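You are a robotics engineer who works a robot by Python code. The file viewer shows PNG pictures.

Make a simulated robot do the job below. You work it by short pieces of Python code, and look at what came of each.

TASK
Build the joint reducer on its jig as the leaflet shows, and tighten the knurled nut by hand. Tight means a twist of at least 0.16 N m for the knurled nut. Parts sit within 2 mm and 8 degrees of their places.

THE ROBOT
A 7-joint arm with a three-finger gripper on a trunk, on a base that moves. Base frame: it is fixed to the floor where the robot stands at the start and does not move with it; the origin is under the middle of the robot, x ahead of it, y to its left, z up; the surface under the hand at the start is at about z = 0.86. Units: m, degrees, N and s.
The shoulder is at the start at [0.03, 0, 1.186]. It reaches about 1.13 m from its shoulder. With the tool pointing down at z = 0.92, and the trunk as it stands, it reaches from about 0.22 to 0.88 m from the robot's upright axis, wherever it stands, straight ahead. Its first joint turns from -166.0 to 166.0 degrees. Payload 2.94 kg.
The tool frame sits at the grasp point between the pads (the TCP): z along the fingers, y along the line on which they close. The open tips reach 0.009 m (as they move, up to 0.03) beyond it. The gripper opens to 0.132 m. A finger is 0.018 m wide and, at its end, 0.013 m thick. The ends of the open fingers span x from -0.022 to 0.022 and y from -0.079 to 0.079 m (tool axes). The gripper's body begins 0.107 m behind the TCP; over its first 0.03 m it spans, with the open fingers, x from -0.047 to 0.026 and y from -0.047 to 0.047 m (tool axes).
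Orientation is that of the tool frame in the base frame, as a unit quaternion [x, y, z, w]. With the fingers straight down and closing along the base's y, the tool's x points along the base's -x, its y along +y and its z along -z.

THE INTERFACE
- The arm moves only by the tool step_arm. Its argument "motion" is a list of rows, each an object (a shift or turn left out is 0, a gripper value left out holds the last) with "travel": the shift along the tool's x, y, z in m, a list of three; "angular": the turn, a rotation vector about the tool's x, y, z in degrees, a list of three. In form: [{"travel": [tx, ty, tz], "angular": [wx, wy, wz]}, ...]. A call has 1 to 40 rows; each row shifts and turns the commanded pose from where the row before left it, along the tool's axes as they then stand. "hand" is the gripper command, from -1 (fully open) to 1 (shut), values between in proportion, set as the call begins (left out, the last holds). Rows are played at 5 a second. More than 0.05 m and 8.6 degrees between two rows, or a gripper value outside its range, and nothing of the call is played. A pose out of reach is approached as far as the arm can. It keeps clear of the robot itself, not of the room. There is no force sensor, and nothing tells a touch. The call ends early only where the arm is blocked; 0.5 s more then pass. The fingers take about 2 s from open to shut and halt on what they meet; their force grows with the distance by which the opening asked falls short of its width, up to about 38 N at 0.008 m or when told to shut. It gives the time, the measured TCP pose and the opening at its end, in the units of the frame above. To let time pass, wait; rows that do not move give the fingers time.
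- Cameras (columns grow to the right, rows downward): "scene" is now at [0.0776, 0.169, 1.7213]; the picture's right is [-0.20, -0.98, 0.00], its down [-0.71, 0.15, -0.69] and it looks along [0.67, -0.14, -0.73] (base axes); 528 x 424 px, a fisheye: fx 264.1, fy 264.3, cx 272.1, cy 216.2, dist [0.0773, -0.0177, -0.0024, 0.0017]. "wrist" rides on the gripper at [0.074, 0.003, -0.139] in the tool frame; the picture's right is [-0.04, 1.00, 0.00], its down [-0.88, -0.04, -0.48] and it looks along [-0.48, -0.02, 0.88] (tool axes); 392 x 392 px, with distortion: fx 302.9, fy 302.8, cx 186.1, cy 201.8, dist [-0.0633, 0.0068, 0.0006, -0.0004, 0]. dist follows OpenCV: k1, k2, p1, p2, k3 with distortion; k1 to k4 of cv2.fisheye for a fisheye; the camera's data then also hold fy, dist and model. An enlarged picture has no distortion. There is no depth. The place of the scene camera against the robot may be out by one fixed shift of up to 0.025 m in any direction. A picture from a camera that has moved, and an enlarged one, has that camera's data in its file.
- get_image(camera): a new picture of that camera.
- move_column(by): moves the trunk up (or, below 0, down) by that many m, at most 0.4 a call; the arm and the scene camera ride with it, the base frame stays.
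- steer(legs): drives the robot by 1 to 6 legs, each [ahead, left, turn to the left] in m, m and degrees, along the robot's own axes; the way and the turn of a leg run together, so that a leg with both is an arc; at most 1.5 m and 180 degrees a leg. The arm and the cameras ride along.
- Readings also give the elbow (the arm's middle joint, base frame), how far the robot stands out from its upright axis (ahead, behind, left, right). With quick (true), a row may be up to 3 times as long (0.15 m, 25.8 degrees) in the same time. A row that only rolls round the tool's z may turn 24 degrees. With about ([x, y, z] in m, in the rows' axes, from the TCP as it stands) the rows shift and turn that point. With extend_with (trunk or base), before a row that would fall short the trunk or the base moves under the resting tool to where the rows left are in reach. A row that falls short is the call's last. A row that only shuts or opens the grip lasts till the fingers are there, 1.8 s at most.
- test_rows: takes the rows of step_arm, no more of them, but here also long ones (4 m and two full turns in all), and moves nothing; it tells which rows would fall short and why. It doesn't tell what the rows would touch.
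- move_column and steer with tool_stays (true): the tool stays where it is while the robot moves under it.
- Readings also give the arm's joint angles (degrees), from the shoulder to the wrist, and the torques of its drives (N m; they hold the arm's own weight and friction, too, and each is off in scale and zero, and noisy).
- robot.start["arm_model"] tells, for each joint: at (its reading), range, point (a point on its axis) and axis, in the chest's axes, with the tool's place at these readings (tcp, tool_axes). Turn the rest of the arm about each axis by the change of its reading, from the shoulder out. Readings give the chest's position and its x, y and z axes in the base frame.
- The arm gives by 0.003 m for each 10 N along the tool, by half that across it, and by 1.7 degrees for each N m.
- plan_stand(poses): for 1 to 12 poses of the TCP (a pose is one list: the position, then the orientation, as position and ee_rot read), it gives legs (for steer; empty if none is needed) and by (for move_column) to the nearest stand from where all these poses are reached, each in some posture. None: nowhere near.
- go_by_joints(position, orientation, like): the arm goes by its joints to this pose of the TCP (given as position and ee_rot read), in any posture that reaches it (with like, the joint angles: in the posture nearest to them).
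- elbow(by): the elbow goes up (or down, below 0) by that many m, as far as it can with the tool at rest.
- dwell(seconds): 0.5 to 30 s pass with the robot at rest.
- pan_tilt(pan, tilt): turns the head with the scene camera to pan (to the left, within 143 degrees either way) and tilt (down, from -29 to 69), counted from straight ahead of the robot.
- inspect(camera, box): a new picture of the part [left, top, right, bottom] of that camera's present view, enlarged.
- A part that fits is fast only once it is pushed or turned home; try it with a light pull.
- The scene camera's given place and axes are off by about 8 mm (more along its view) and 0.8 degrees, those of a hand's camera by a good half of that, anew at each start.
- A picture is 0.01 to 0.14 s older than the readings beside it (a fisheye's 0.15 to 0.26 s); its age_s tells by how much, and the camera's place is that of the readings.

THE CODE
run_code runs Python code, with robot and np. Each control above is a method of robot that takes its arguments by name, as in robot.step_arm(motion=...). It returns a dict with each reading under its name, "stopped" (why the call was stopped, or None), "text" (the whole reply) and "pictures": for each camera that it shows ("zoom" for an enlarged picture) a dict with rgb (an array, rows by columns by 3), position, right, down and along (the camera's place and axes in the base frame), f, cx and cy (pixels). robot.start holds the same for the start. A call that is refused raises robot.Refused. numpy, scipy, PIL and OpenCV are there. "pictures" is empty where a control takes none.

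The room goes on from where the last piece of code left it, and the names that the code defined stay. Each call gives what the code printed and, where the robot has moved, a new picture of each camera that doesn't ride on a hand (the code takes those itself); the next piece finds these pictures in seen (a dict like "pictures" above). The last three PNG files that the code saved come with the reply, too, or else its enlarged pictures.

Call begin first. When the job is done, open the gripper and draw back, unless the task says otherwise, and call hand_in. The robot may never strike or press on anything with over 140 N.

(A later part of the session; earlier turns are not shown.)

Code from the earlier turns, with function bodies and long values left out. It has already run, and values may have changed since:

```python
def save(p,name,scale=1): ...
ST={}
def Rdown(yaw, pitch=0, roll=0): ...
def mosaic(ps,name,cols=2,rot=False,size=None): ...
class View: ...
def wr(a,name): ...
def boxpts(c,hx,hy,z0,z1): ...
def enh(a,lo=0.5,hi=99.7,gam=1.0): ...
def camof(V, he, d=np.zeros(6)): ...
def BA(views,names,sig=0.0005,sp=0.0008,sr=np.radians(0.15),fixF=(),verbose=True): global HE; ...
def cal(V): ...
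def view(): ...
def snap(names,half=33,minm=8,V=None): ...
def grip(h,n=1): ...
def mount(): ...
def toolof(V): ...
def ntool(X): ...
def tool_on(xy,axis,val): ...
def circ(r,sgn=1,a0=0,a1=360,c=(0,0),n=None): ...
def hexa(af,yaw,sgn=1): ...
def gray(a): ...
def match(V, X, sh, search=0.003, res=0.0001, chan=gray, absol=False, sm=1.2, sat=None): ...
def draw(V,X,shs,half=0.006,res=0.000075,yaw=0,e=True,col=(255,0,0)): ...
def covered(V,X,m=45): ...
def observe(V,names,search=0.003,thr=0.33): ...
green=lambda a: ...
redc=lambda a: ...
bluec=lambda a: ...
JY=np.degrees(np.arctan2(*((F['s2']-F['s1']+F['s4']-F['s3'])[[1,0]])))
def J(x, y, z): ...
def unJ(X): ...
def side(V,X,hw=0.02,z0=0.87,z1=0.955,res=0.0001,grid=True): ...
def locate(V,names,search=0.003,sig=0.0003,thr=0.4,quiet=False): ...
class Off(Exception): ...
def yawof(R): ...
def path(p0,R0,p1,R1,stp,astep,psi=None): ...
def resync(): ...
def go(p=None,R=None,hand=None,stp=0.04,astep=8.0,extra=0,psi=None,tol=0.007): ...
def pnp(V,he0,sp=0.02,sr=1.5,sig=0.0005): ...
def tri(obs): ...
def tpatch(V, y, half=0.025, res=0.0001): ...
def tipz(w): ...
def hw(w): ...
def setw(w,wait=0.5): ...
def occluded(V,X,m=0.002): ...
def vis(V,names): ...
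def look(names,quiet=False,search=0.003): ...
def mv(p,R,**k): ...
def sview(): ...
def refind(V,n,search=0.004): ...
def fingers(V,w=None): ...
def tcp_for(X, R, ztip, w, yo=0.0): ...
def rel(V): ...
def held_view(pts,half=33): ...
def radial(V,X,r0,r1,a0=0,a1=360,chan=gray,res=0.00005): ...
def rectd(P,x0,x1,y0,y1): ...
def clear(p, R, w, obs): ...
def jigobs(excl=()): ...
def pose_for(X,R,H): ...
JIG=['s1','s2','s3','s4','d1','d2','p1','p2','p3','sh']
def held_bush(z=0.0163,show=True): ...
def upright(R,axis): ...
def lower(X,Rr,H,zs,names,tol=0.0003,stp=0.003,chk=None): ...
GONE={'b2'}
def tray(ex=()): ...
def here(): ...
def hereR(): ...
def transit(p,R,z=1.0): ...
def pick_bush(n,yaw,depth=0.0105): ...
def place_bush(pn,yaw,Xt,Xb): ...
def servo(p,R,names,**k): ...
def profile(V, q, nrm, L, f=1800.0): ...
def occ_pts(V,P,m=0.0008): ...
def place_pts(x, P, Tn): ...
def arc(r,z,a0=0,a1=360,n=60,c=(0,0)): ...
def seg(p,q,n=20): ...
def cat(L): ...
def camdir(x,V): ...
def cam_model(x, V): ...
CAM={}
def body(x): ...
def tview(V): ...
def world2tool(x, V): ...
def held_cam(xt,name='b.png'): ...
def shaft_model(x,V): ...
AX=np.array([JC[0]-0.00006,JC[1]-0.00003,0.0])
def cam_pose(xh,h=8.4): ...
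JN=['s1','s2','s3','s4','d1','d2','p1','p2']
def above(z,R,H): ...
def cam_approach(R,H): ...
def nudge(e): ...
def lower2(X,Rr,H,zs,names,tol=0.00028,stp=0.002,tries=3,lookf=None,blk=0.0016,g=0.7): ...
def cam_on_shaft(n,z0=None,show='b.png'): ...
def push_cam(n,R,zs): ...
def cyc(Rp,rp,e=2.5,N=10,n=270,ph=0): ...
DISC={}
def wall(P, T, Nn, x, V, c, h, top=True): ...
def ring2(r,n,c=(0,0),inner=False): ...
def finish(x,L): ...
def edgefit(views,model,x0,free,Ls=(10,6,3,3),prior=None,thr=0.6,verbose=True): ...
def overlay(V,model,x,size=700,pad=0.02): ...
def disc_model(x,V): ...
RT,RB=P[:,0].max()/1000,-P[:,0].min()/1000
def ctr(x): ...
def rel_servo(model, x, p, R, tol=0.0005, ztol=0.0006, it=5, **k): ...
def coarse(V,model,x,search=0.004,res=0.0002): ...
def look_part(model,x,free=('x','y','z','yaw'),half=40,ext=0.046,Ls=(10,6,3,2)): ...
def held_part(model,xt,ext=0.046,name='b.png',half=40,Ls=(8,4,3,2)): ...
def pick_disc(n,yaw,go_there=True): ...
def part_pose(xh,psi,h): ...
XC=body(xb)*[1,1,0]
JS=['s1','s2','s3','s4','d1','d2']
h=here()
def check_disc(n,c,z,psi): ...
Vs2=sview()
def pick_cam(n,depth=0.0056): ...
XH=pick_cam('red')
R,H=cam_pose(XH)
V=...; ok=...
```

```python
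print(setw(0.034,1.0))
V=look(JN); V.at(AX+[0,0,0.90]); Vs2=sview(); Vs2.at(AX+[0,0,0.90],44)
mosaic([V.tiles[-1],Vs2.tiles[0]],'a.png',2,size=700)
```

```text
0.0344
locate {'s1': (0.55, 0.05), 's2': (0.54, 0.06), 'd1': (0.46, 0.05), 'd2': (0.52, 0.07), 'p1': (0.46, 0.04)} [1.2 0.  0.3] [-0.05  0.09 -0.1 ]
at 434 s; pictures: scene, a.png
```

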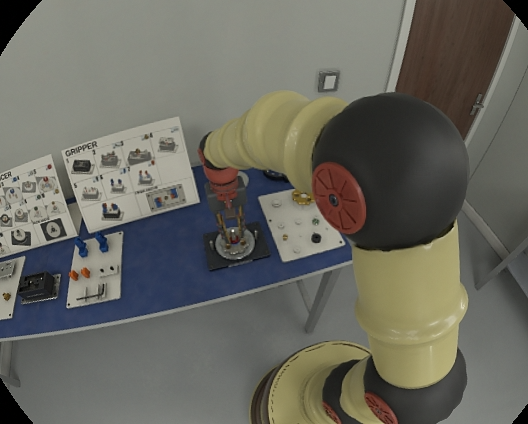

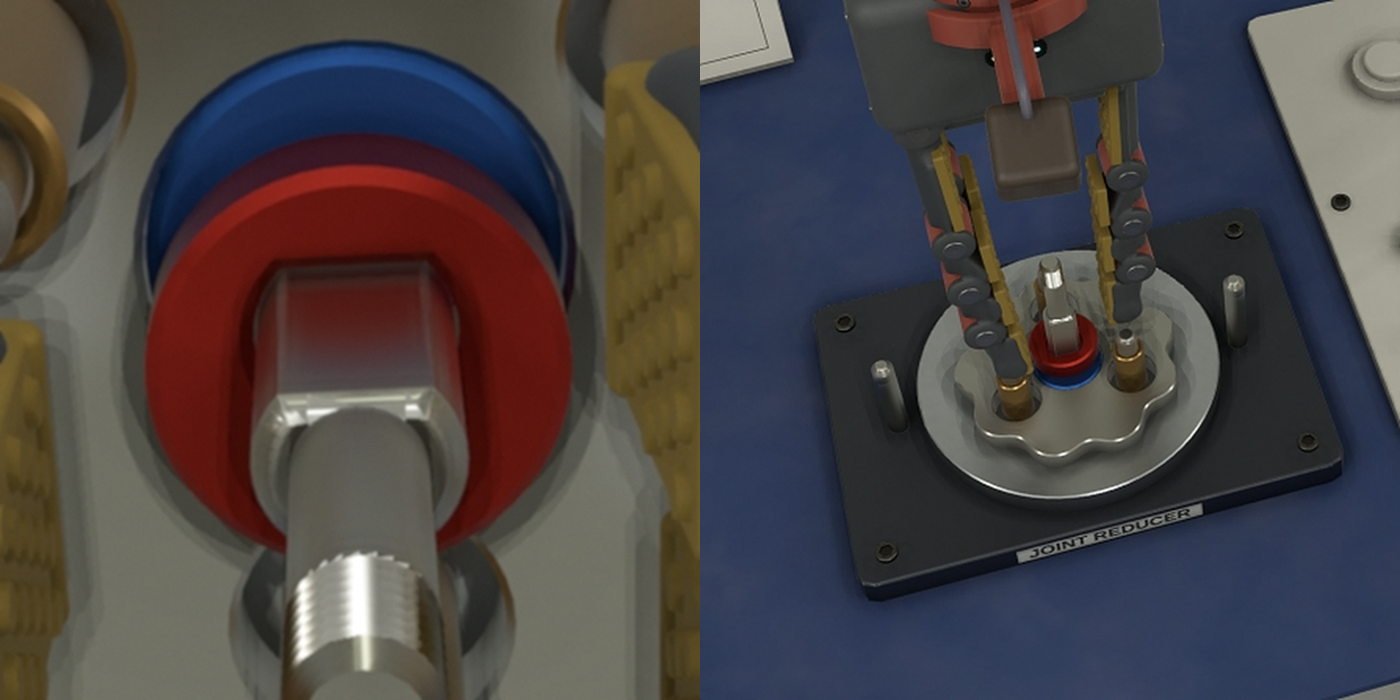

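```python
h=here(); mv([h[0],h[1],0.985],R,stp=0.012,extra=2); setw(0.098)
xr=cam_on_shaft('red',897.5,'c.png')
def pick_disc(n,yaw,depth=0.006):
    x=DISC[n]; R=Rdown(yaw); wg=RT+RB; w0=0.098
    pg=tcp_for(ctr(x),R,ctr(x)[2]-depth,wg,yo=(RT-RB)/2)
    ph=pg+[0,0,0.016]
    transit(ph,R); setw(w0); mv(ph,R,stp=0.02,extra=2)
    rel_servo(disc_model,x,ph,R,tol=0.001,ztol=0.001,it=2)
    mv(pg,R,stp=0.006,extra=2); V,x1=rel_servo(disc_model,x,pg,R)
    setw(wg+0.004); print('w',setw(wg-0.006))
    V,x1=look_part(disc_model,x1); xt=world2tool(x1,V)
    mv(pg+[0,0,0.010],R,stp=0.004); mv(pg+[0,0,0.05],R,stp=0.015,extra=2); print('w',ST['w'])
    return held_part(disc_model,xt)
assert abs(xr['z']-897.4)<1
XD=pick_disc('gold',-191.33)
```

```text
{'x': 678.3, 'y': 46.6, 'z': 897.63, 'yaw': 83.65, '_n': 263.0, '_in': 0.9}
{'x': 678.3, 'y': 46.59, 'z': 897.54, 'yaw': 83.66, 'rx': -0.4, 'ry': -0.01, '_n': 261.0, '_in': 0.9}
jig [ -0.04   0.07 897.54]
{'x': 396.32, 'y': -48.4, 'z': 880.53, 'yaw': 98.61, '_n': 866.0, '_in': 0.95}
rel [ 3.22 -0.51  0.16] [ 0.43 -0.22 -0.2 ]
{'x': 396.2, 'y': -48.08, 'z': 880.77, 'yaw': 98.62, '_n': 873.0, '_in': 0.94}
rel [-0.03  1.    0.27] [-0.37 -0.45 -0.22]
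{'x': 395.43, 'y': -47.22, 'z': 880.15, 'yaw': 98.55, '_n': 870.0, '_in': 0.95}
rel [-0.65  0.09 -0.17] [-0.23 -0.03 -0.2 ]
{'x': 397.15, 'y': -48.2, 'z': 879.95, 'yaw': 98.51, '_n': 855.0, '_in': 0.91}
rel [-1.25 -0.08  0.38] [-0.25  0.1  -0.21]
{'x': 396.91, 'y': -47.96, 'z': 880.76, 'yaw': 98.66, '_n': 857.0, '_in': 0.9}
rel [-0.48 -0.37 -0.01] [-0.18  0.07 -0.21]
{'x': 395.33, 'y': -47.91, 'z': 880.49, 'yaw': 98.64, '_n': 851.0, '_in': 0.92}
rel [-0.4   0.95 -0.58] [-0.38  0.04 -0.19]
{'x': 397.24, 'y': -47.23, 'z': 879.6, 'yaw': 98.67, '_n': 850.0, '_in': 0.91}
rel [-0.01 -0.49 -0.  ] [-0.19  0.22 -0.2 ]
w 0.0841
{'x': 396.32, 'y': -48.09, 'z': 881.17, 'yaw': 98.74, '_n': 838.0, '_in': 0.9}
w 0.0841
{'x': 0.32, 'y': 0.08, 'z': -17.62, 'yaw': -70.07, 'rx': 0.34, 'ry': -0.08, '_n': 836.0, '_in': 0.85}
at 455 s; pictures: scene, c.png, b.png
```

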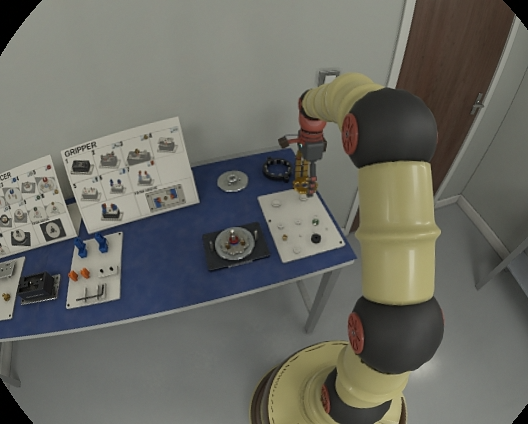

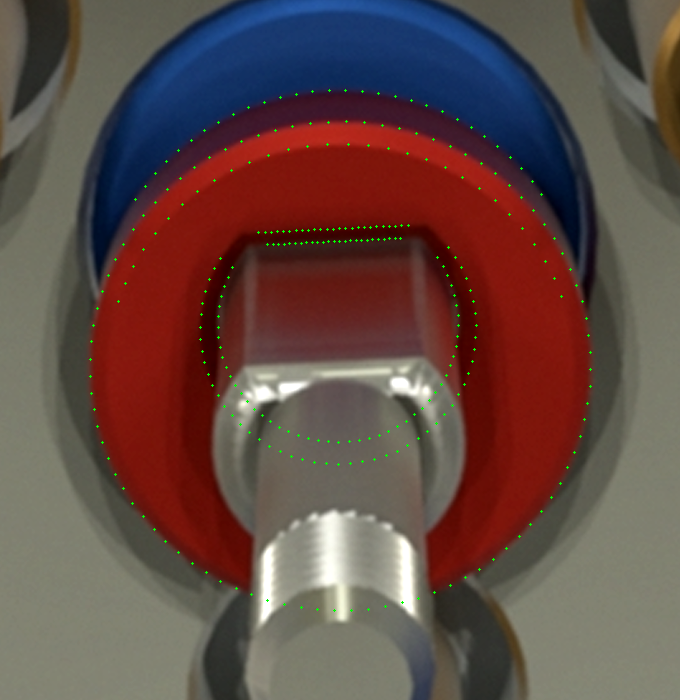

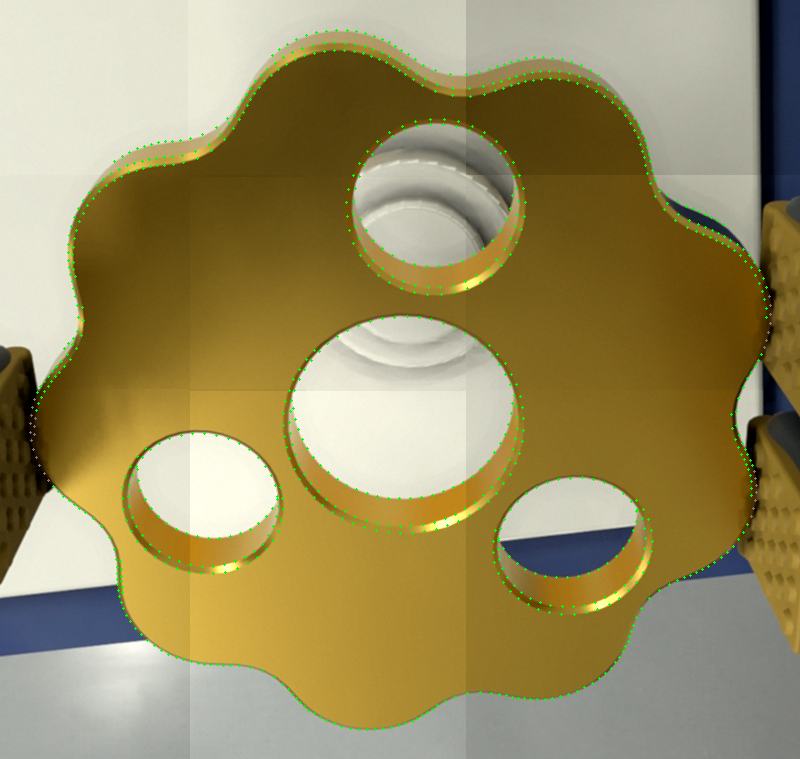

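```python
R,H=part_pose(XD,JY+150,8.5); print(yawof(R),H)
XC=body(xr)*[1,1,0]; print(unJ(XC))
print(clear(pose_for(XC+[0,0,0.889],R,H),R,0.098,jigobs()))
ph=pose_for(XC+[0,0,0.957],R,H); transit(ph,R,z=1.01); mv(ph,R,stp=0.015,extra=2)
servo(ph,R,JS,at=H,tol=0.001,ztol=0.001,it=3)
ph=pose_for(XC+[0,0,0.915],R,H); mv(ph,R,stp=0.008,extra=2)
servo(ph,R,JS,at=H,tol=0.0006,ztol=0.001,it=4,atol=0.4)
ph=pose_for(XC+[0,0,0.9055],R,H); mv(ph,R,stp=0.004,extra=2)
V=servo(ph,R,JIG,at=H,tol=0.0004,ztol=0.001,it=6,atol=0.4,quiet=False)
XD2=held_part(disc_model,XD)
V,ok=lower2(XC,R,H,[0.902,0.899],JIG,tol=0.00035,tries=3)
```

```text
-146.3038636846859 [-0.00033573  0.00013284  0.02611941]
[-0.03490577 -2.41481379  0.        ]
{'shD': np.float64(41.6), 'sh': np.float64(43.5), 'd1': np.float64(35.7), 'd2': np.float64(25.5), 'p1': np.float64(19.9), 'p2': np.float64(42.1), 'p3': np.float64(27.0), 'Bp1': np.float64(17.7), 'Bp2': np.float64(40.0), 'Bp3': np.float64(24.7)}
servo [-2.91 -1.01 -1.1 ] [-0.37 -0.07 -0.08] 2
servo [0.11 0.43 0.27] [-0.38 -0.06 -0.1 ] 2
servo [-0.36  0.11  0.99] [-0.31 -0.07 -0.08] 3
locate {'s3': (0.56, 0.04), 's4': (0.61, 0.04), 'd2': (0.52, 0.04), 'sh': (0.54, 0.03)} [ 0.   0.3 -0.4] [0.09 0.   0.01]
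servo [1.21 0.14 1.45] [-0.4  -0.09 -0.11] 4
locate {'s3': (0.57, 0.03), 's4': (0.6, 0.04), 'd2': (0.53, 0.06), 'p1': (0.41, 0.06), 'sh': (0.55, 0.03)} [-0.   0.3 -0.6] [0.04 0.03 0.02]
servo [-0.4   0.31 -0.56] [ 0.26  0.13 -0.1 ] 5
locate {'s3': (0.56, 0.02), 's4': (0.6, 0.05), 'd2': (0.52, 0.05), 'p1': (0.41, 0.06), 'sh': (0.54, 0.03)} [0.1 1.4 0.7] [-0.05 -0.01  0.01]
servo [0.17 0.07 0.24] [ 0.2   0.13 -0.09] 5
{'x': 0.31, 'y': 0.08, 'z': -17.56, 'yaw': -70.1, 'rx': 0.31, 'ry': 0.0, '_n': 814.0, '_in': 0.88}
z 902.0 err [ 0.49 -0.83 -0.09] [ 0.24  0.11 -0.09] 4 w 0.0841 [-20.85, -21.89, -13.49]
z 902.0 err [ 0.22 -0.23 -0.29] [ 0.22  0.11 -0.09] 4 w 0.0841 [-21.11, -21.92, -13.22]
z 899.0 err [-0.24 -0.42 -0.32] [ 0.18  0.1  -0.1 ] 4 w 0.0841 [-21.4, -21.62, -13.04]
z 899.0 err [-0.35  0.21 -0.32] [ 0.22  0.11 -0.1 ] 4 w 0.0841 [-21.13, -21.85, -13.53]
z 899.0 err [-0.43  0.23 -0.3 ] [ 0.23  0.12 -0.1 ] 4 w 0.0841 [-21.11, -21.72, -13.38]
z 899.0 err [-0.42  0.22 -0.33] [ 0.24  0.12 -0.1 ] 4 w 0.0841 [-21.01, -21.6, -13.31]
at 470 s; pictures: scene, b.png
```

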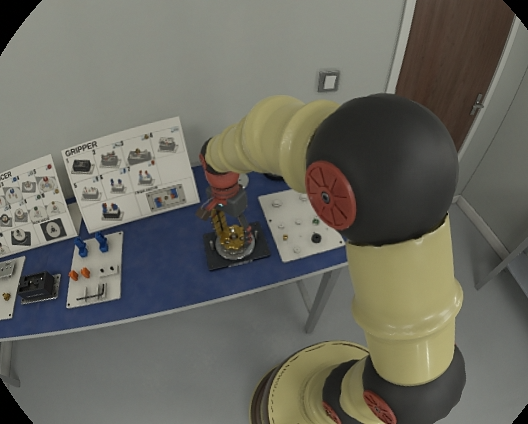

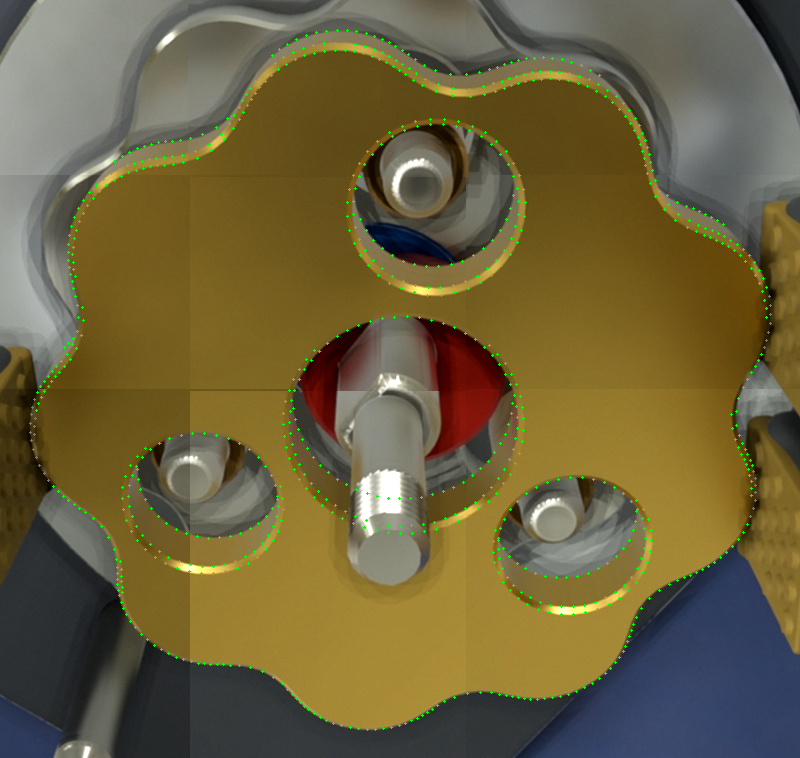

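```python
V,ok=lower2(XC,R,H,[0.897,0.895],JIG,tol=0.00035,tries=2)
if ok: V,ok=lower2(XC,R,H,[0.892,0.8895],JIG,tol=0.0004,tries=1)
XD2=held_part(disc_model,XD); print(ok)
```

```text
z 897.0 err [-0.15  0.2  -0.34] [ 0.2   0.11 -0.11] 4 w 0.0841 [-20.53, -21.55, -13.67]
z 895.0 err [-0.06  0.58  0.84] [ 0.19  0.11 -0.11] 4 w 0.0841 [-21.71, -21.59, -13.36]
z 895.0 err [ 0.2  -0.14  0.58] [ 0.23  0.12 -0.1 ] 4 w 0.0841 [-20.72, -21.45, -13.03]
z 892.0 err [ 0.31 -0.28 -0.33] [ 0.31  0.15 -0.08] 4 w 0.0841 [-20.38, -20.86, -12.72]
z 892.0 err [ 0.13 -0.24 -0.05] [ 0.28  0.1  -0.09] 4 w 0.0841 [-20.87, -21.1, -12.24]
z 889.5 err [-0.16 -0.23 -0.93] [ 0.25  0.09 -0.1 ] 4 w 0.0841 [-20.76, -21.15, -12.24]
{'x': 0.32, 'y': 0.08, 'z': -17.56, 'yaw': -70.09, 'rx': 0.4, 'ry': -0.11, '_n': 782.0, '_in': 0.86}
True
at 475 s; pictures: scene, b.png
```

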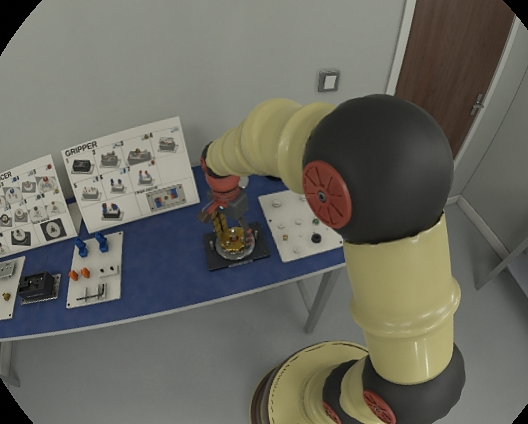

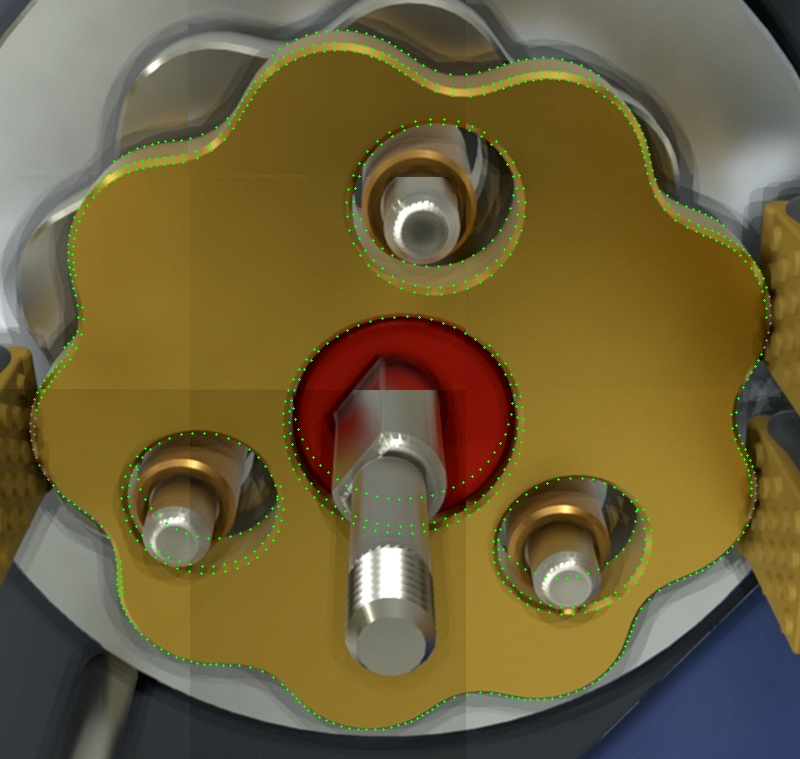

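```python
print(setw(0.096)); h=here(); mv([h[0],h[1],0.98],R,stp=0.012,extra=2)
xgo=check_disc('gold',XC,897.3,JY+150)
setw(0.131)
RV=[]
RING0=np.array([0.42,-0.23,0.87]); COV0=np.array([0.60,-0.235,0.865])
R=Rdown(-96); p=np.array([0.50,-0.20,1.08]); transit(p,R,z=1.03); mv(p,R,extra=2)
V=view(); V.cover(np.r_[boxpts(RING0,0.09,0.09,0.86,0.885),boxpts(COV0,0.07,0.07,0.86,0.885)],half=50); RV.append(V)
wr(V.img(size=1400),'a.png'); print(ST['r']['joint angles'])
```

```text
0.0954
locate {'s3': (0.54, 0.03), 's4': (0.58, 0.04), 'd2': (0.5, 0.04), 'sh': (0.5, 0.02)} [ 0.5 -0.8 -0.5] [-0.03 -0.05  0.01]
{'x': 678.14, 'y': 44.3, 'z': 897.09, 'yaw': 143.71, '_n': 851.0, '_in': 0.8}
{'x': 678.13, 'y': 44.3, 'z': 897.07, 'yaw': 143.72, 'rx': -0.28, 'ry': 0.05, '_n': 795.0, '_in': 0.89}
jig [  0.05  -2.22 897.07] yaw err 0.1
[2.4, 40.1, 5.1, 43.7, 0.0, 90.6, -2.7]
at 485 s; pictures: scene, b.png, a.png
```

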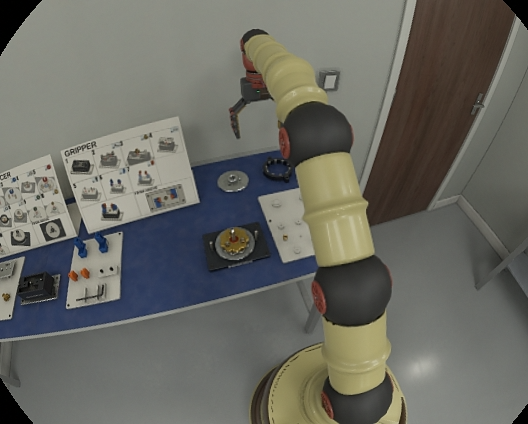

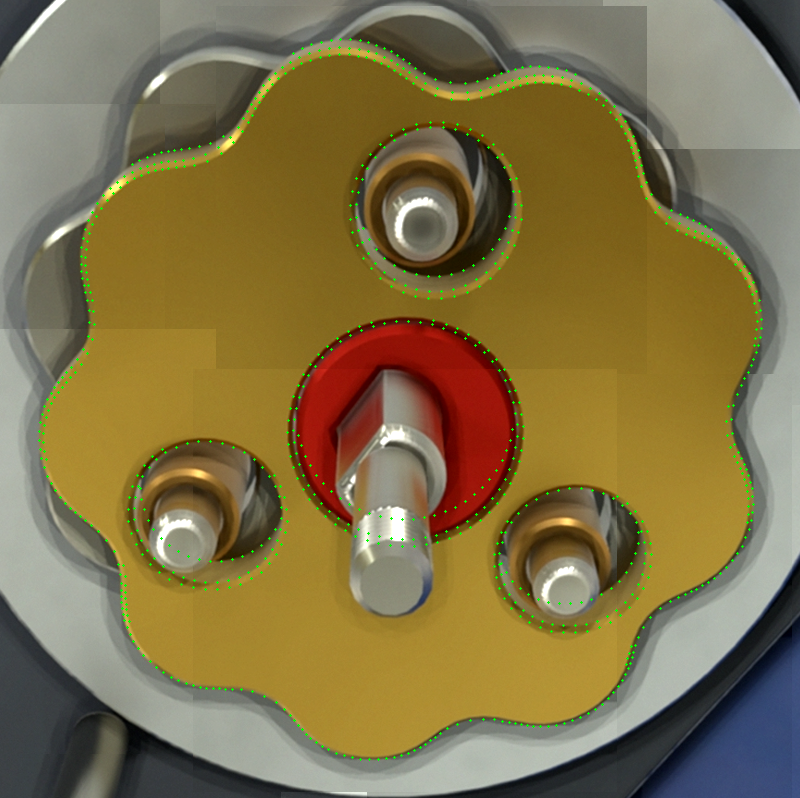

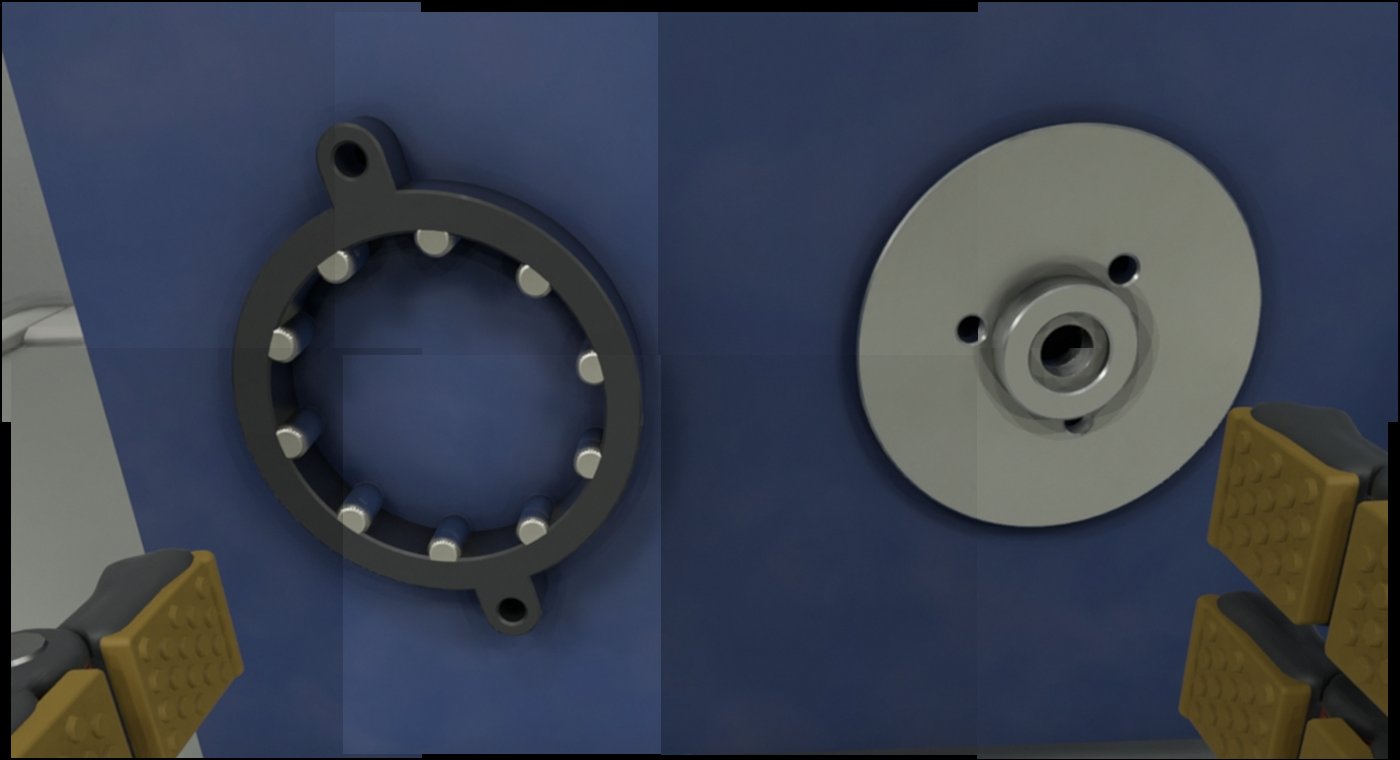

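```python
V=RV[0]; e1=V.onz(V.px(350,158),0.882); e2=V.onz(V.px(511,608),0.882); print(e1,e2,np.linalg.norm(e1-e2),np.degrees(np.arctan2(*(e1-e2)[[1,0]])))
RING0=(e1+e2)/2; ya=np.degrees(np.arctan2(*(e1-e2)[[1,0]]))
COV0=V.onz(V.px(1058,325),0.866); print(COV0)
for yaw,d in ((ya-180+60,0.01),(ya-180-60,0.01),(ya-180,0.0)):
    R=Rdown(yaw); p=np.r_[RING0[:2],0.965]+R.apply([d,0,0]); mv(p,R,extra=2)
    V=view(); V.p,V.Rt=toolof(V); V.cover(boxpts(RING0,0.07,0.075,0.86,0.885),half=45); RV.append(V); print(len(V.tiles),ST['r']['joint angles'])
wr(enh(RV[-1].img(size=1200),gam=0.7),'a.png')
wr(draw(RV[-1],RING0,[],0.08,0.00015),'b.png')
```

```text
[ 0.41096095 -0.15373908  0.882     ] [ 0.42302847 -0.28659007  0.882     ] 0.13339793482702614 95.19021795283936
[ 0.59580161 -0.22842782  0.866     ]
12 [8.7, 45.2, 9.0, 44.4, 0.1, 81.0, -80.0]
16 [7.6, 43.7, 9.6, 46.2, 0.2, 80.2, 41.3]
9 [8.2, 45.6, 8.6, 44.1, 0.3, 81.3, -19.5]
at 494 s; pictures: scene, a.png, b.png
```

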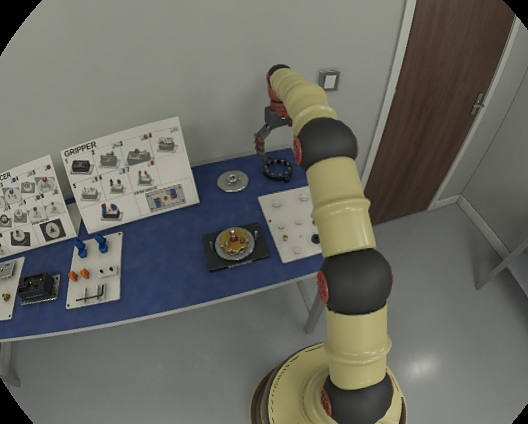

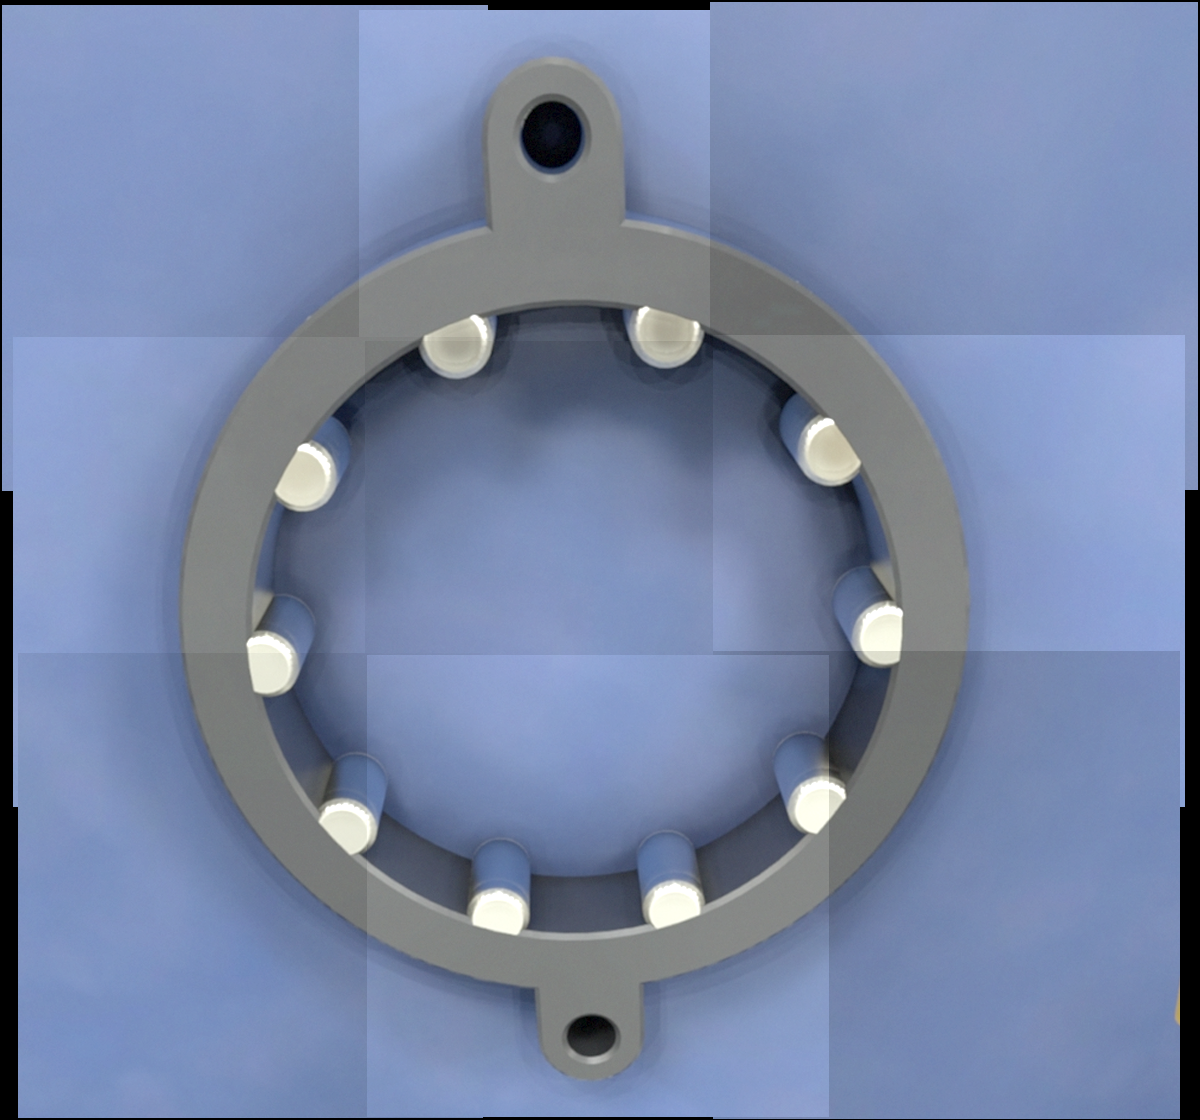

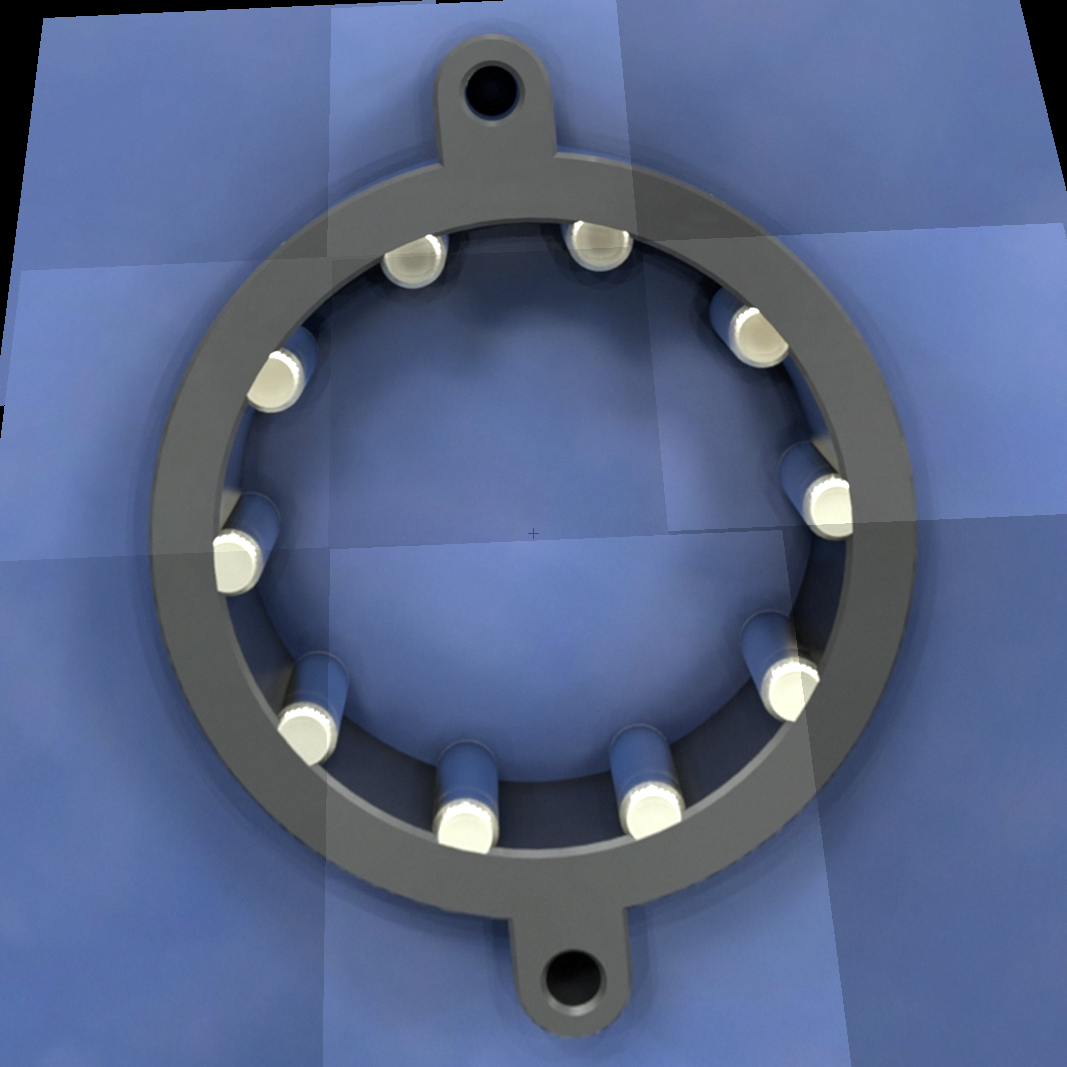

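```python
def sel(t,m): return tuple(a[m] for a in t)
def ring_model(x,V):
    c=x['c']; h=x['h']; L=[]
    t=ring2(x['Ro'],180); a=np.degrees(np.arctan2(t[2][:,1],t[2][:,0]))%180; L+=wall(*sel(t,(a>13)&(a<167)),x,V,c,h)
    t=ring2(x['Ri'],180,inner=True); a=(np.degrees(np.arctan2(-t[2][:,1],-t[2][:,0]))+18)%36; L+=wall(*sel(t,(a>10)&(a<26)),x,V,c,h)
    for s in (1,-1):
        w=wall(*ring2(x['re'],48,(s*x['De'],0),True),x,V,x['ce'],h); L+=w[:2]
        t=ring2(x['we'],48,(s*x['De'],0)); L+=wall(*sel(t,s*t[2][:,0]>0.01),x,V,c,h)[:2]
        for sy in (1,-1):
            P=np.c_[s*np.linspace(59,67,8),np.full(8,sy*x['we'])]; L+=wall(P,np.tile([1.,0],(8,1)),np.tile([0.,sy],(8,1)),x,V,c,h)[:2]
    return finish(x,L)
xr0=dict(x=RING0[0]*1000,y=RING0[1]*1000,z=880.4,yaw=ya,rx=0,ry=0,c=0.7,h=20.5,Ro=58.0,Ri=47.6,re=4.2,ce=0.9,De=67.2,we=8.7)
V=RV[-1]; x=coarse(V,ring_model,xr0,0.003); x=edgefit([V],ring_model,x,['x','y','z','yaw'],Ls=(10,6,4),thr=0.35)
x=edgefit([V],ring_model,x,['x','y','z','yaw','c','h','Ro','Ri','re','ce','we'],Ls=(5,4,3,2),thr=0.35)
for V in RV[1:3]:
    y=edgefit([V],ring_model,coarse(V,ring_model,x,0.003),['x','y','z','yaw'],Ls=(8,4),thr=0.35); edgefit([V],ring_model,y,['x','y','z','yaw','c','h','Ro','Ri','re','ce','we'],Ls=(4,3,2),thr=0.35)
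RG=x; wr(overlay(RV[-1],ring_model,x,1300),'a.png')
```

```text
{'x': 416.93, 'y': -221.0, 'z': 881.09, 'yaw': 95.23, '_n': 713.0, '_in': 0.49}
{'x': 416.95, 'y': -221.12, 'z': 881.06, 'yaw': 95.26, 'c': 0.82, 'h': 20.21, 'Ro': 58.18, 'Ri': 47.4, 're': 4.14, 'ce': 0.86, 'we': 9.02, '_n': 705.0, '_in': 0.92}
{'x': 416.55, 'y': -220.78, 'z': 881.93, 'yaw': 95.22, '_n': 692.0, '_in': 0.87}
{'x': 416.56, 'y': -220.78, 'z': 881.94, 'yaw': 95.23, 'c': 0.83, 'h': 20.07, 'Ro': 58.19, 'Ri': 47.4, 're': 4.14, 'ce': 0.85, 'we': 9.03, '_n': 677.0, '_in': 0.92}
{'x': 418.11, 'y': -220.38, 'z': 879.75, 'yaw': 95.35, '_n': 701.0, '_in': 0.9}
{'x': 418.1, 'y': -220.38, 'z': 879.76, 'yaw': 95.34, 'c': 0.83, 'h': 20.85, 'Ro': 58.19, 'Ri': 47.39, 're': 4.14, 'ce': 0.85, 'we': 9.03, '_n': 683.0, '_in': 0.93}
at 494 s; pictures: a.png
```

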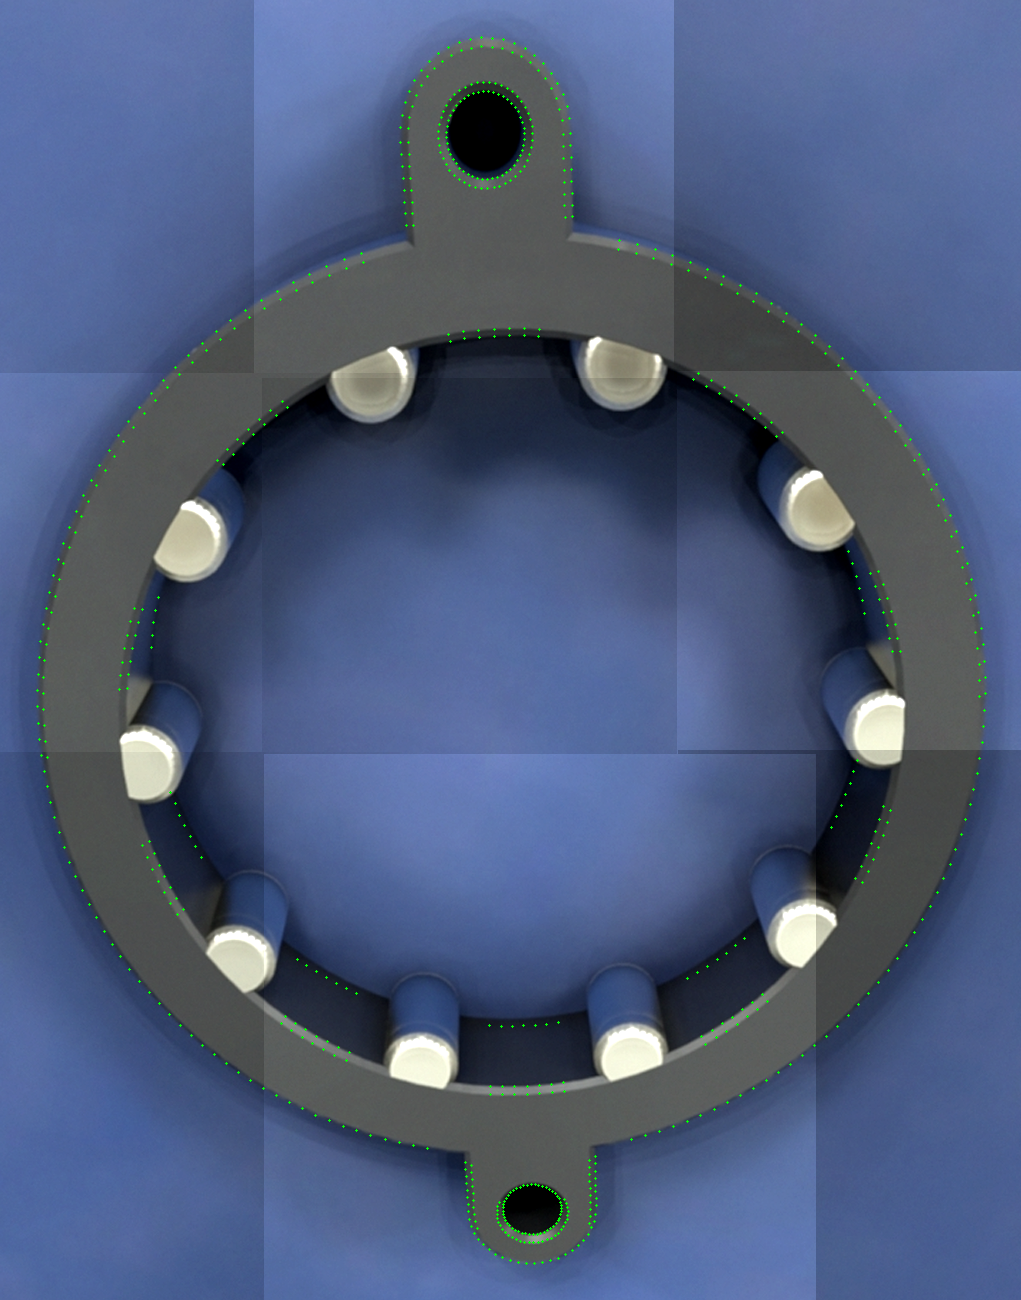

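```python
x=dict(RG); x['h']=22.0; RG=edgefit([RV[-1]],ring_model,x,['x','y','z','yaw','h'],Ls=(3,3,2),thr=0.35)
_ef=edgefit
def edgefit(views,model,x0,free,**k):
    if model is ring_model: k.setdefault('thr',0.35)
    return _ef(views,model,x0,free,**k)
R=Rdown(RG['yaw']-180); wg=0.1163
pg=tcp_for(ctr(RG),R,ctr(RG)[2]-0.014,wg); ph=pg+[0,0,0.016]; print(pg)
kw=dict(half=50,ext=0.075)
mv(ph,R,stp=0.015,extra=2); rel_servo(ring_model,RG,ph,R,tol=0.001,ztol=0.001,it=3,**kw)
mv(pg,R,stp=0.006,extra=2); V,x1=rel_servo(ring_model,RG,pg,R,tol=0.0006,ztol=0.0008,it=4,**kw)
setw(wg+0.004); print('w',setw(wg-0.007))
V,x1=look_part(ring_model,x1,**kw); xt=world2tool(x1,V); print({k:round(xt[k],2) for k in('x','y','z','yaw')})
mv(pg+[0,0,0.010],R,stp=0.004); mv(pg+[0,0,0.06],R,stp=0.015,extra=2); print('w',ST['w'])
XR=held_part(ring_model,xt,ext=0.077,half=45)
```

```text
{'x': 416.96, 'y': -221.12, 'z': 881.06, 'yaw': 95.26, 'h': 22.74, '_n': 700.0, '_in': 0.93}
[ 0.41745501 -0.22107374  0.88148189]
{'x': 415.9, 'y': -221.07, 'z': 881.32, 'yaw': 95.24, '_n': 674.0, '_in': 0.92}
rel [ 0.48 -1.21  0.71] [0.01 0.12 0.19]
{'x': 415.93, 'y': -221.02, 'z': 881.46, 'yaw': 95.25, '_n': 672.0, '_in': 0.93}
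rel [ 0.48 -0.48  0.19] [0.13 0.17 0.2 ]
{'x': 416.38, 'y': -221.23, 'z': 881.6, 'yaw': 95.33, '_n': 665.0, '_in': 0.91}
rel [-0.86 -0.01  0.45] [0.04 0.17 0.2 ]
{'x': 416.81, 'y': -221.76, 'z': 881.51, 'yaw': 95.3, '_n': 511.0, '_in': 0.74}
rel [-0.12 -0.99 -1.03] [0.1  0.19 0.21]
{'x': 416.26, 'y': -220.75, 'z': 881.45, 'yaw': 95.27, '_n': 678.0, '_in': 0.89}
rel [-0.07  1.52  0.07] [0.06 0.15 0.2 ]
{'x': 416.9, 'y': -219.9, 'z': 881.67, 'yaw': 95.15, '_n': 662.0, '_in': 0.91}
rel [ 0.17  0.02 -0.33] [0.08 0.13 0.2 ]
w 0.1152
{'x': 416.6, 'y': -220.13, 'z': 881.71, 'yaw': 95.14, '_n': 650.0, '_in': 0.9}
{'x': np.float64(0.24), 'y': np.float64(-0.56), 'z': np.float64(-1.15), 'yaw': np.float64(179.94)}
w 0.1152
{'x': 0.22, 'y': -0.55, 'z': -1.14, 'yaw': 179.94, 'rx': -0.05, 'ry': -0.07, '_n': 647.0, '_in': 0.86}
at 505 s; pictures: scene, b.png
```

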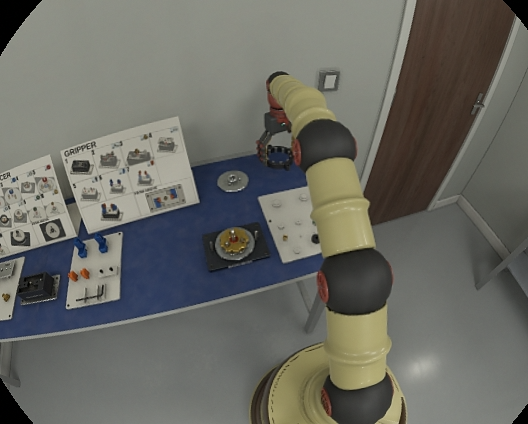

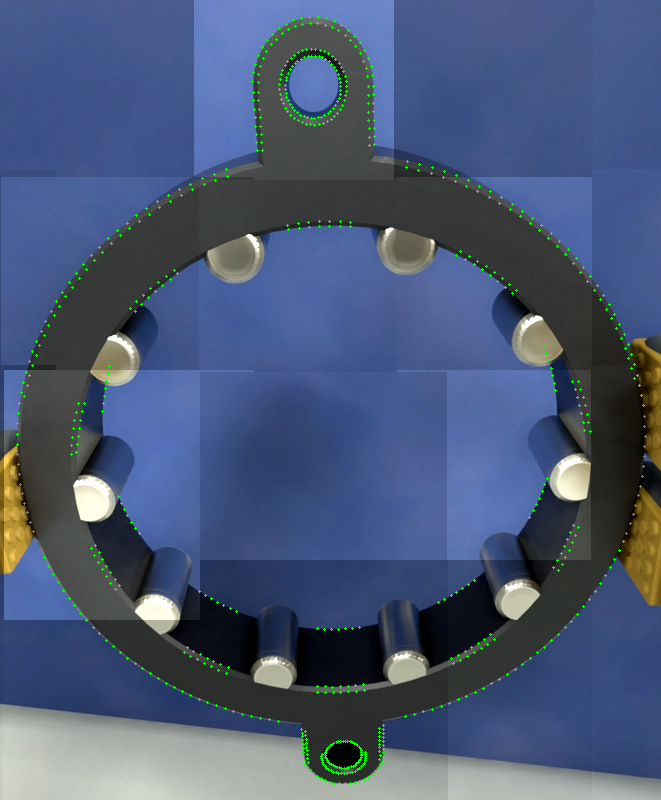

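```python
R,H=part_pose(XR,JY,22.0); print(yawof(R),H)
JR=['s1','s2','s3','s4','p1','p2','p3','sh']
h=here(); mv([h[0],h[1],1.0],hereR(),stp=0.015)
ph=pose_for(AX+[0,0,0.96],R,H); mv([ph[0],ph[1],1.0],R,stp=0.025,astep=6,extra=1); mv(ph,R,stp=0.015,extra=2)
servo(ph,R,JR,at=H,tol=0.001,ztol=0.001,it=3,quiet=False)
ph=pose_for(AX+[0,0,0.9165],R,H); mv(ph,R,stp=0.008,extra=2)
V=servo(ph,R,JR,at=H,tol=0.0004,ztol=0.001,it=6,atol=0.3,quiet=False)
XR2=held_part(ring_model,XR,ext=0.077,half=45)
Vs2=sview(); Vs2.at(AX+[0,0,0.90],44); save(Vs2.tiles[0],'a.png',1.5)
```

```text
173.6824703555094 [-0.00025058 -0.00057241  0.02313659]
locate {'s2': (0.56, 0.09), 's4': (0.58, 0.05), 'p1': (0.42, 0.11), 'p2': (0.42, 0.08), 'sh': (0.53, 0.08)} [ 0.8 -0.3  0.3] [ 0.05  0.02 -0.04]
servo [1.99 1.03 0.11] [ 0.21  0.17 -0.39] 5
locate {'s2': (0.56, 0.07), 's4': (0.58, 0.03), 'p1': (0.42, 0.09), 'p2': (0.4, 0.08), 'sh': (0.51, 0.07)} [0.  1.2 0.3] [ 0.12  0.04 -0.11]
servo [-0.07 -0.07  0.26] [0.13 0.1  0.13] 5
locate {'s2': (0.56, 0.05), 's4': (0.64, 0.03), 'p2': (0.45, 0.06), 'p3': (0.41, 0.04), 'sh': (0.56, 0.05)} [ 0.6 -0.3 -0.4] [ 0.06 -0.12  0.02]
servo [-1.24 -0.9   0.16] [0.1  0.2  0.13] 5
locate {'s2': (0.57, 0.04), 's4': (0.63, 0.01), 'p2': (0.41, 0.09), 'p3': (0.41, 0.02), 'sh': (0.58, 0.05)} [ 1.1 -0.6  0.2] [ 0.03 -0.08 -0.07]
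servo [ 0.18  0.49 -0.12] [0.12 0.24 0.12] 5
locate {'s2': (0.57, 0.03), 's4': (0.63, 0.0), 'p2': (0.42, 0.09), 'p3': (0.41, 0.02), 'sh': (0.57, 0.05)} [ 1.2 -0.5  0.1] [ 0.04 -0.07 -0.08]
servo [ 0.15  0.32 -0.09] [0.11 0.24 0.12] 5
{'x': 0.21, 'y': -0.54, 'z': -1.12, 'yaw': 179.94, 'rx': -0.06, 'ry': -0.03, '_n': 667.0, '_in': 0.85}
at 516 s; pictures: scene, b.png, a.png
```

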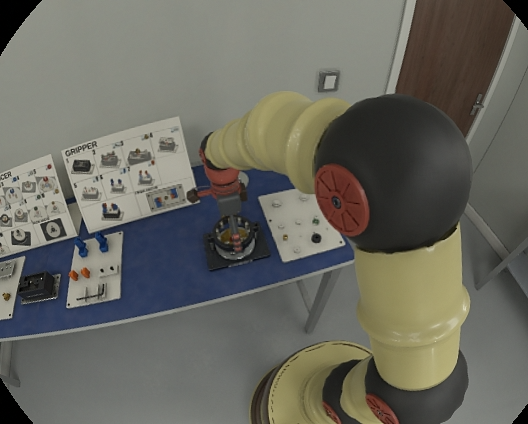

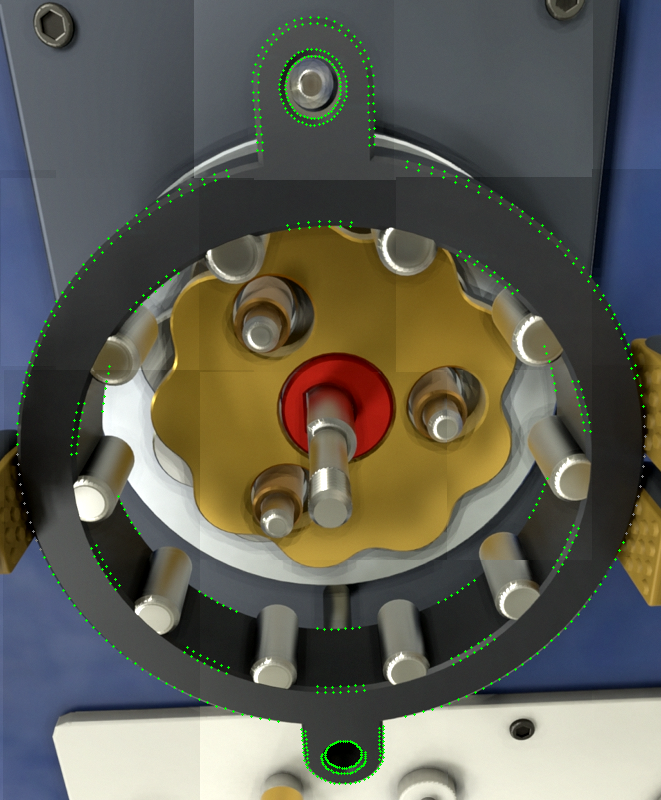

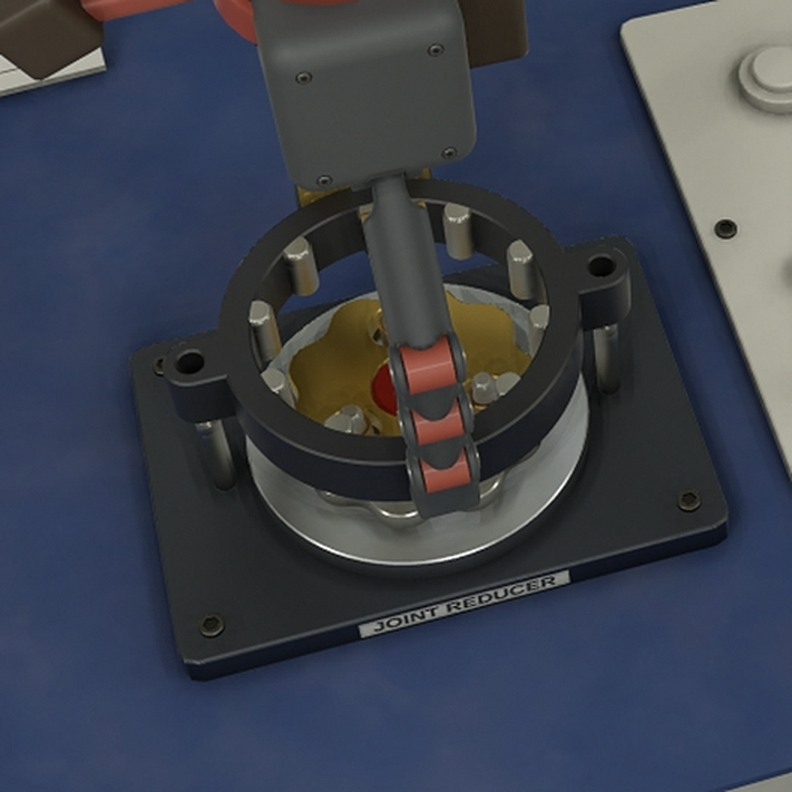

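```python
V,ok=lower2(AX,R,H,[0.911,0.9085,0.906,0.902,0.8985],JR,tol=0.0004,tries=1)
XR2=held_part(ring_model,XR,ext=0.077,half=45); print(ok)
```

```text
z 911.0 err [ 0.14  0.97 -0.7 ] [0.1  0.19 0.11] 5 w 0.1152 [-21.7, -22.26, -13.77]
z 911.0 err [ 0.45 -0.91 -1.18] [0.15 0.19 0.11] 5 w 0.1152 [-20.76, -22.41, -14.22]
z 908.5 err [ 0.08 -0.61 -1.62] [0.11 0.23 0.12] 5 w 0.1152 [-20.88, -22.37, -14.25]
z 908.5 err [ 0.09 -0.55 -1.62] [0.1  0.24 0.11] 5 w 0.1152 [-21.33, -22.3, -13.77]
blocked?
{'x': 0.21, 'y': -0.54, 'z': -1.13, 'yaw': 179.93, 'rx': -0.07, 'ry': -0.05, '_n': 661.0, '_in': 0.84}
False
at 519 s; pictures: scene, b.png
```

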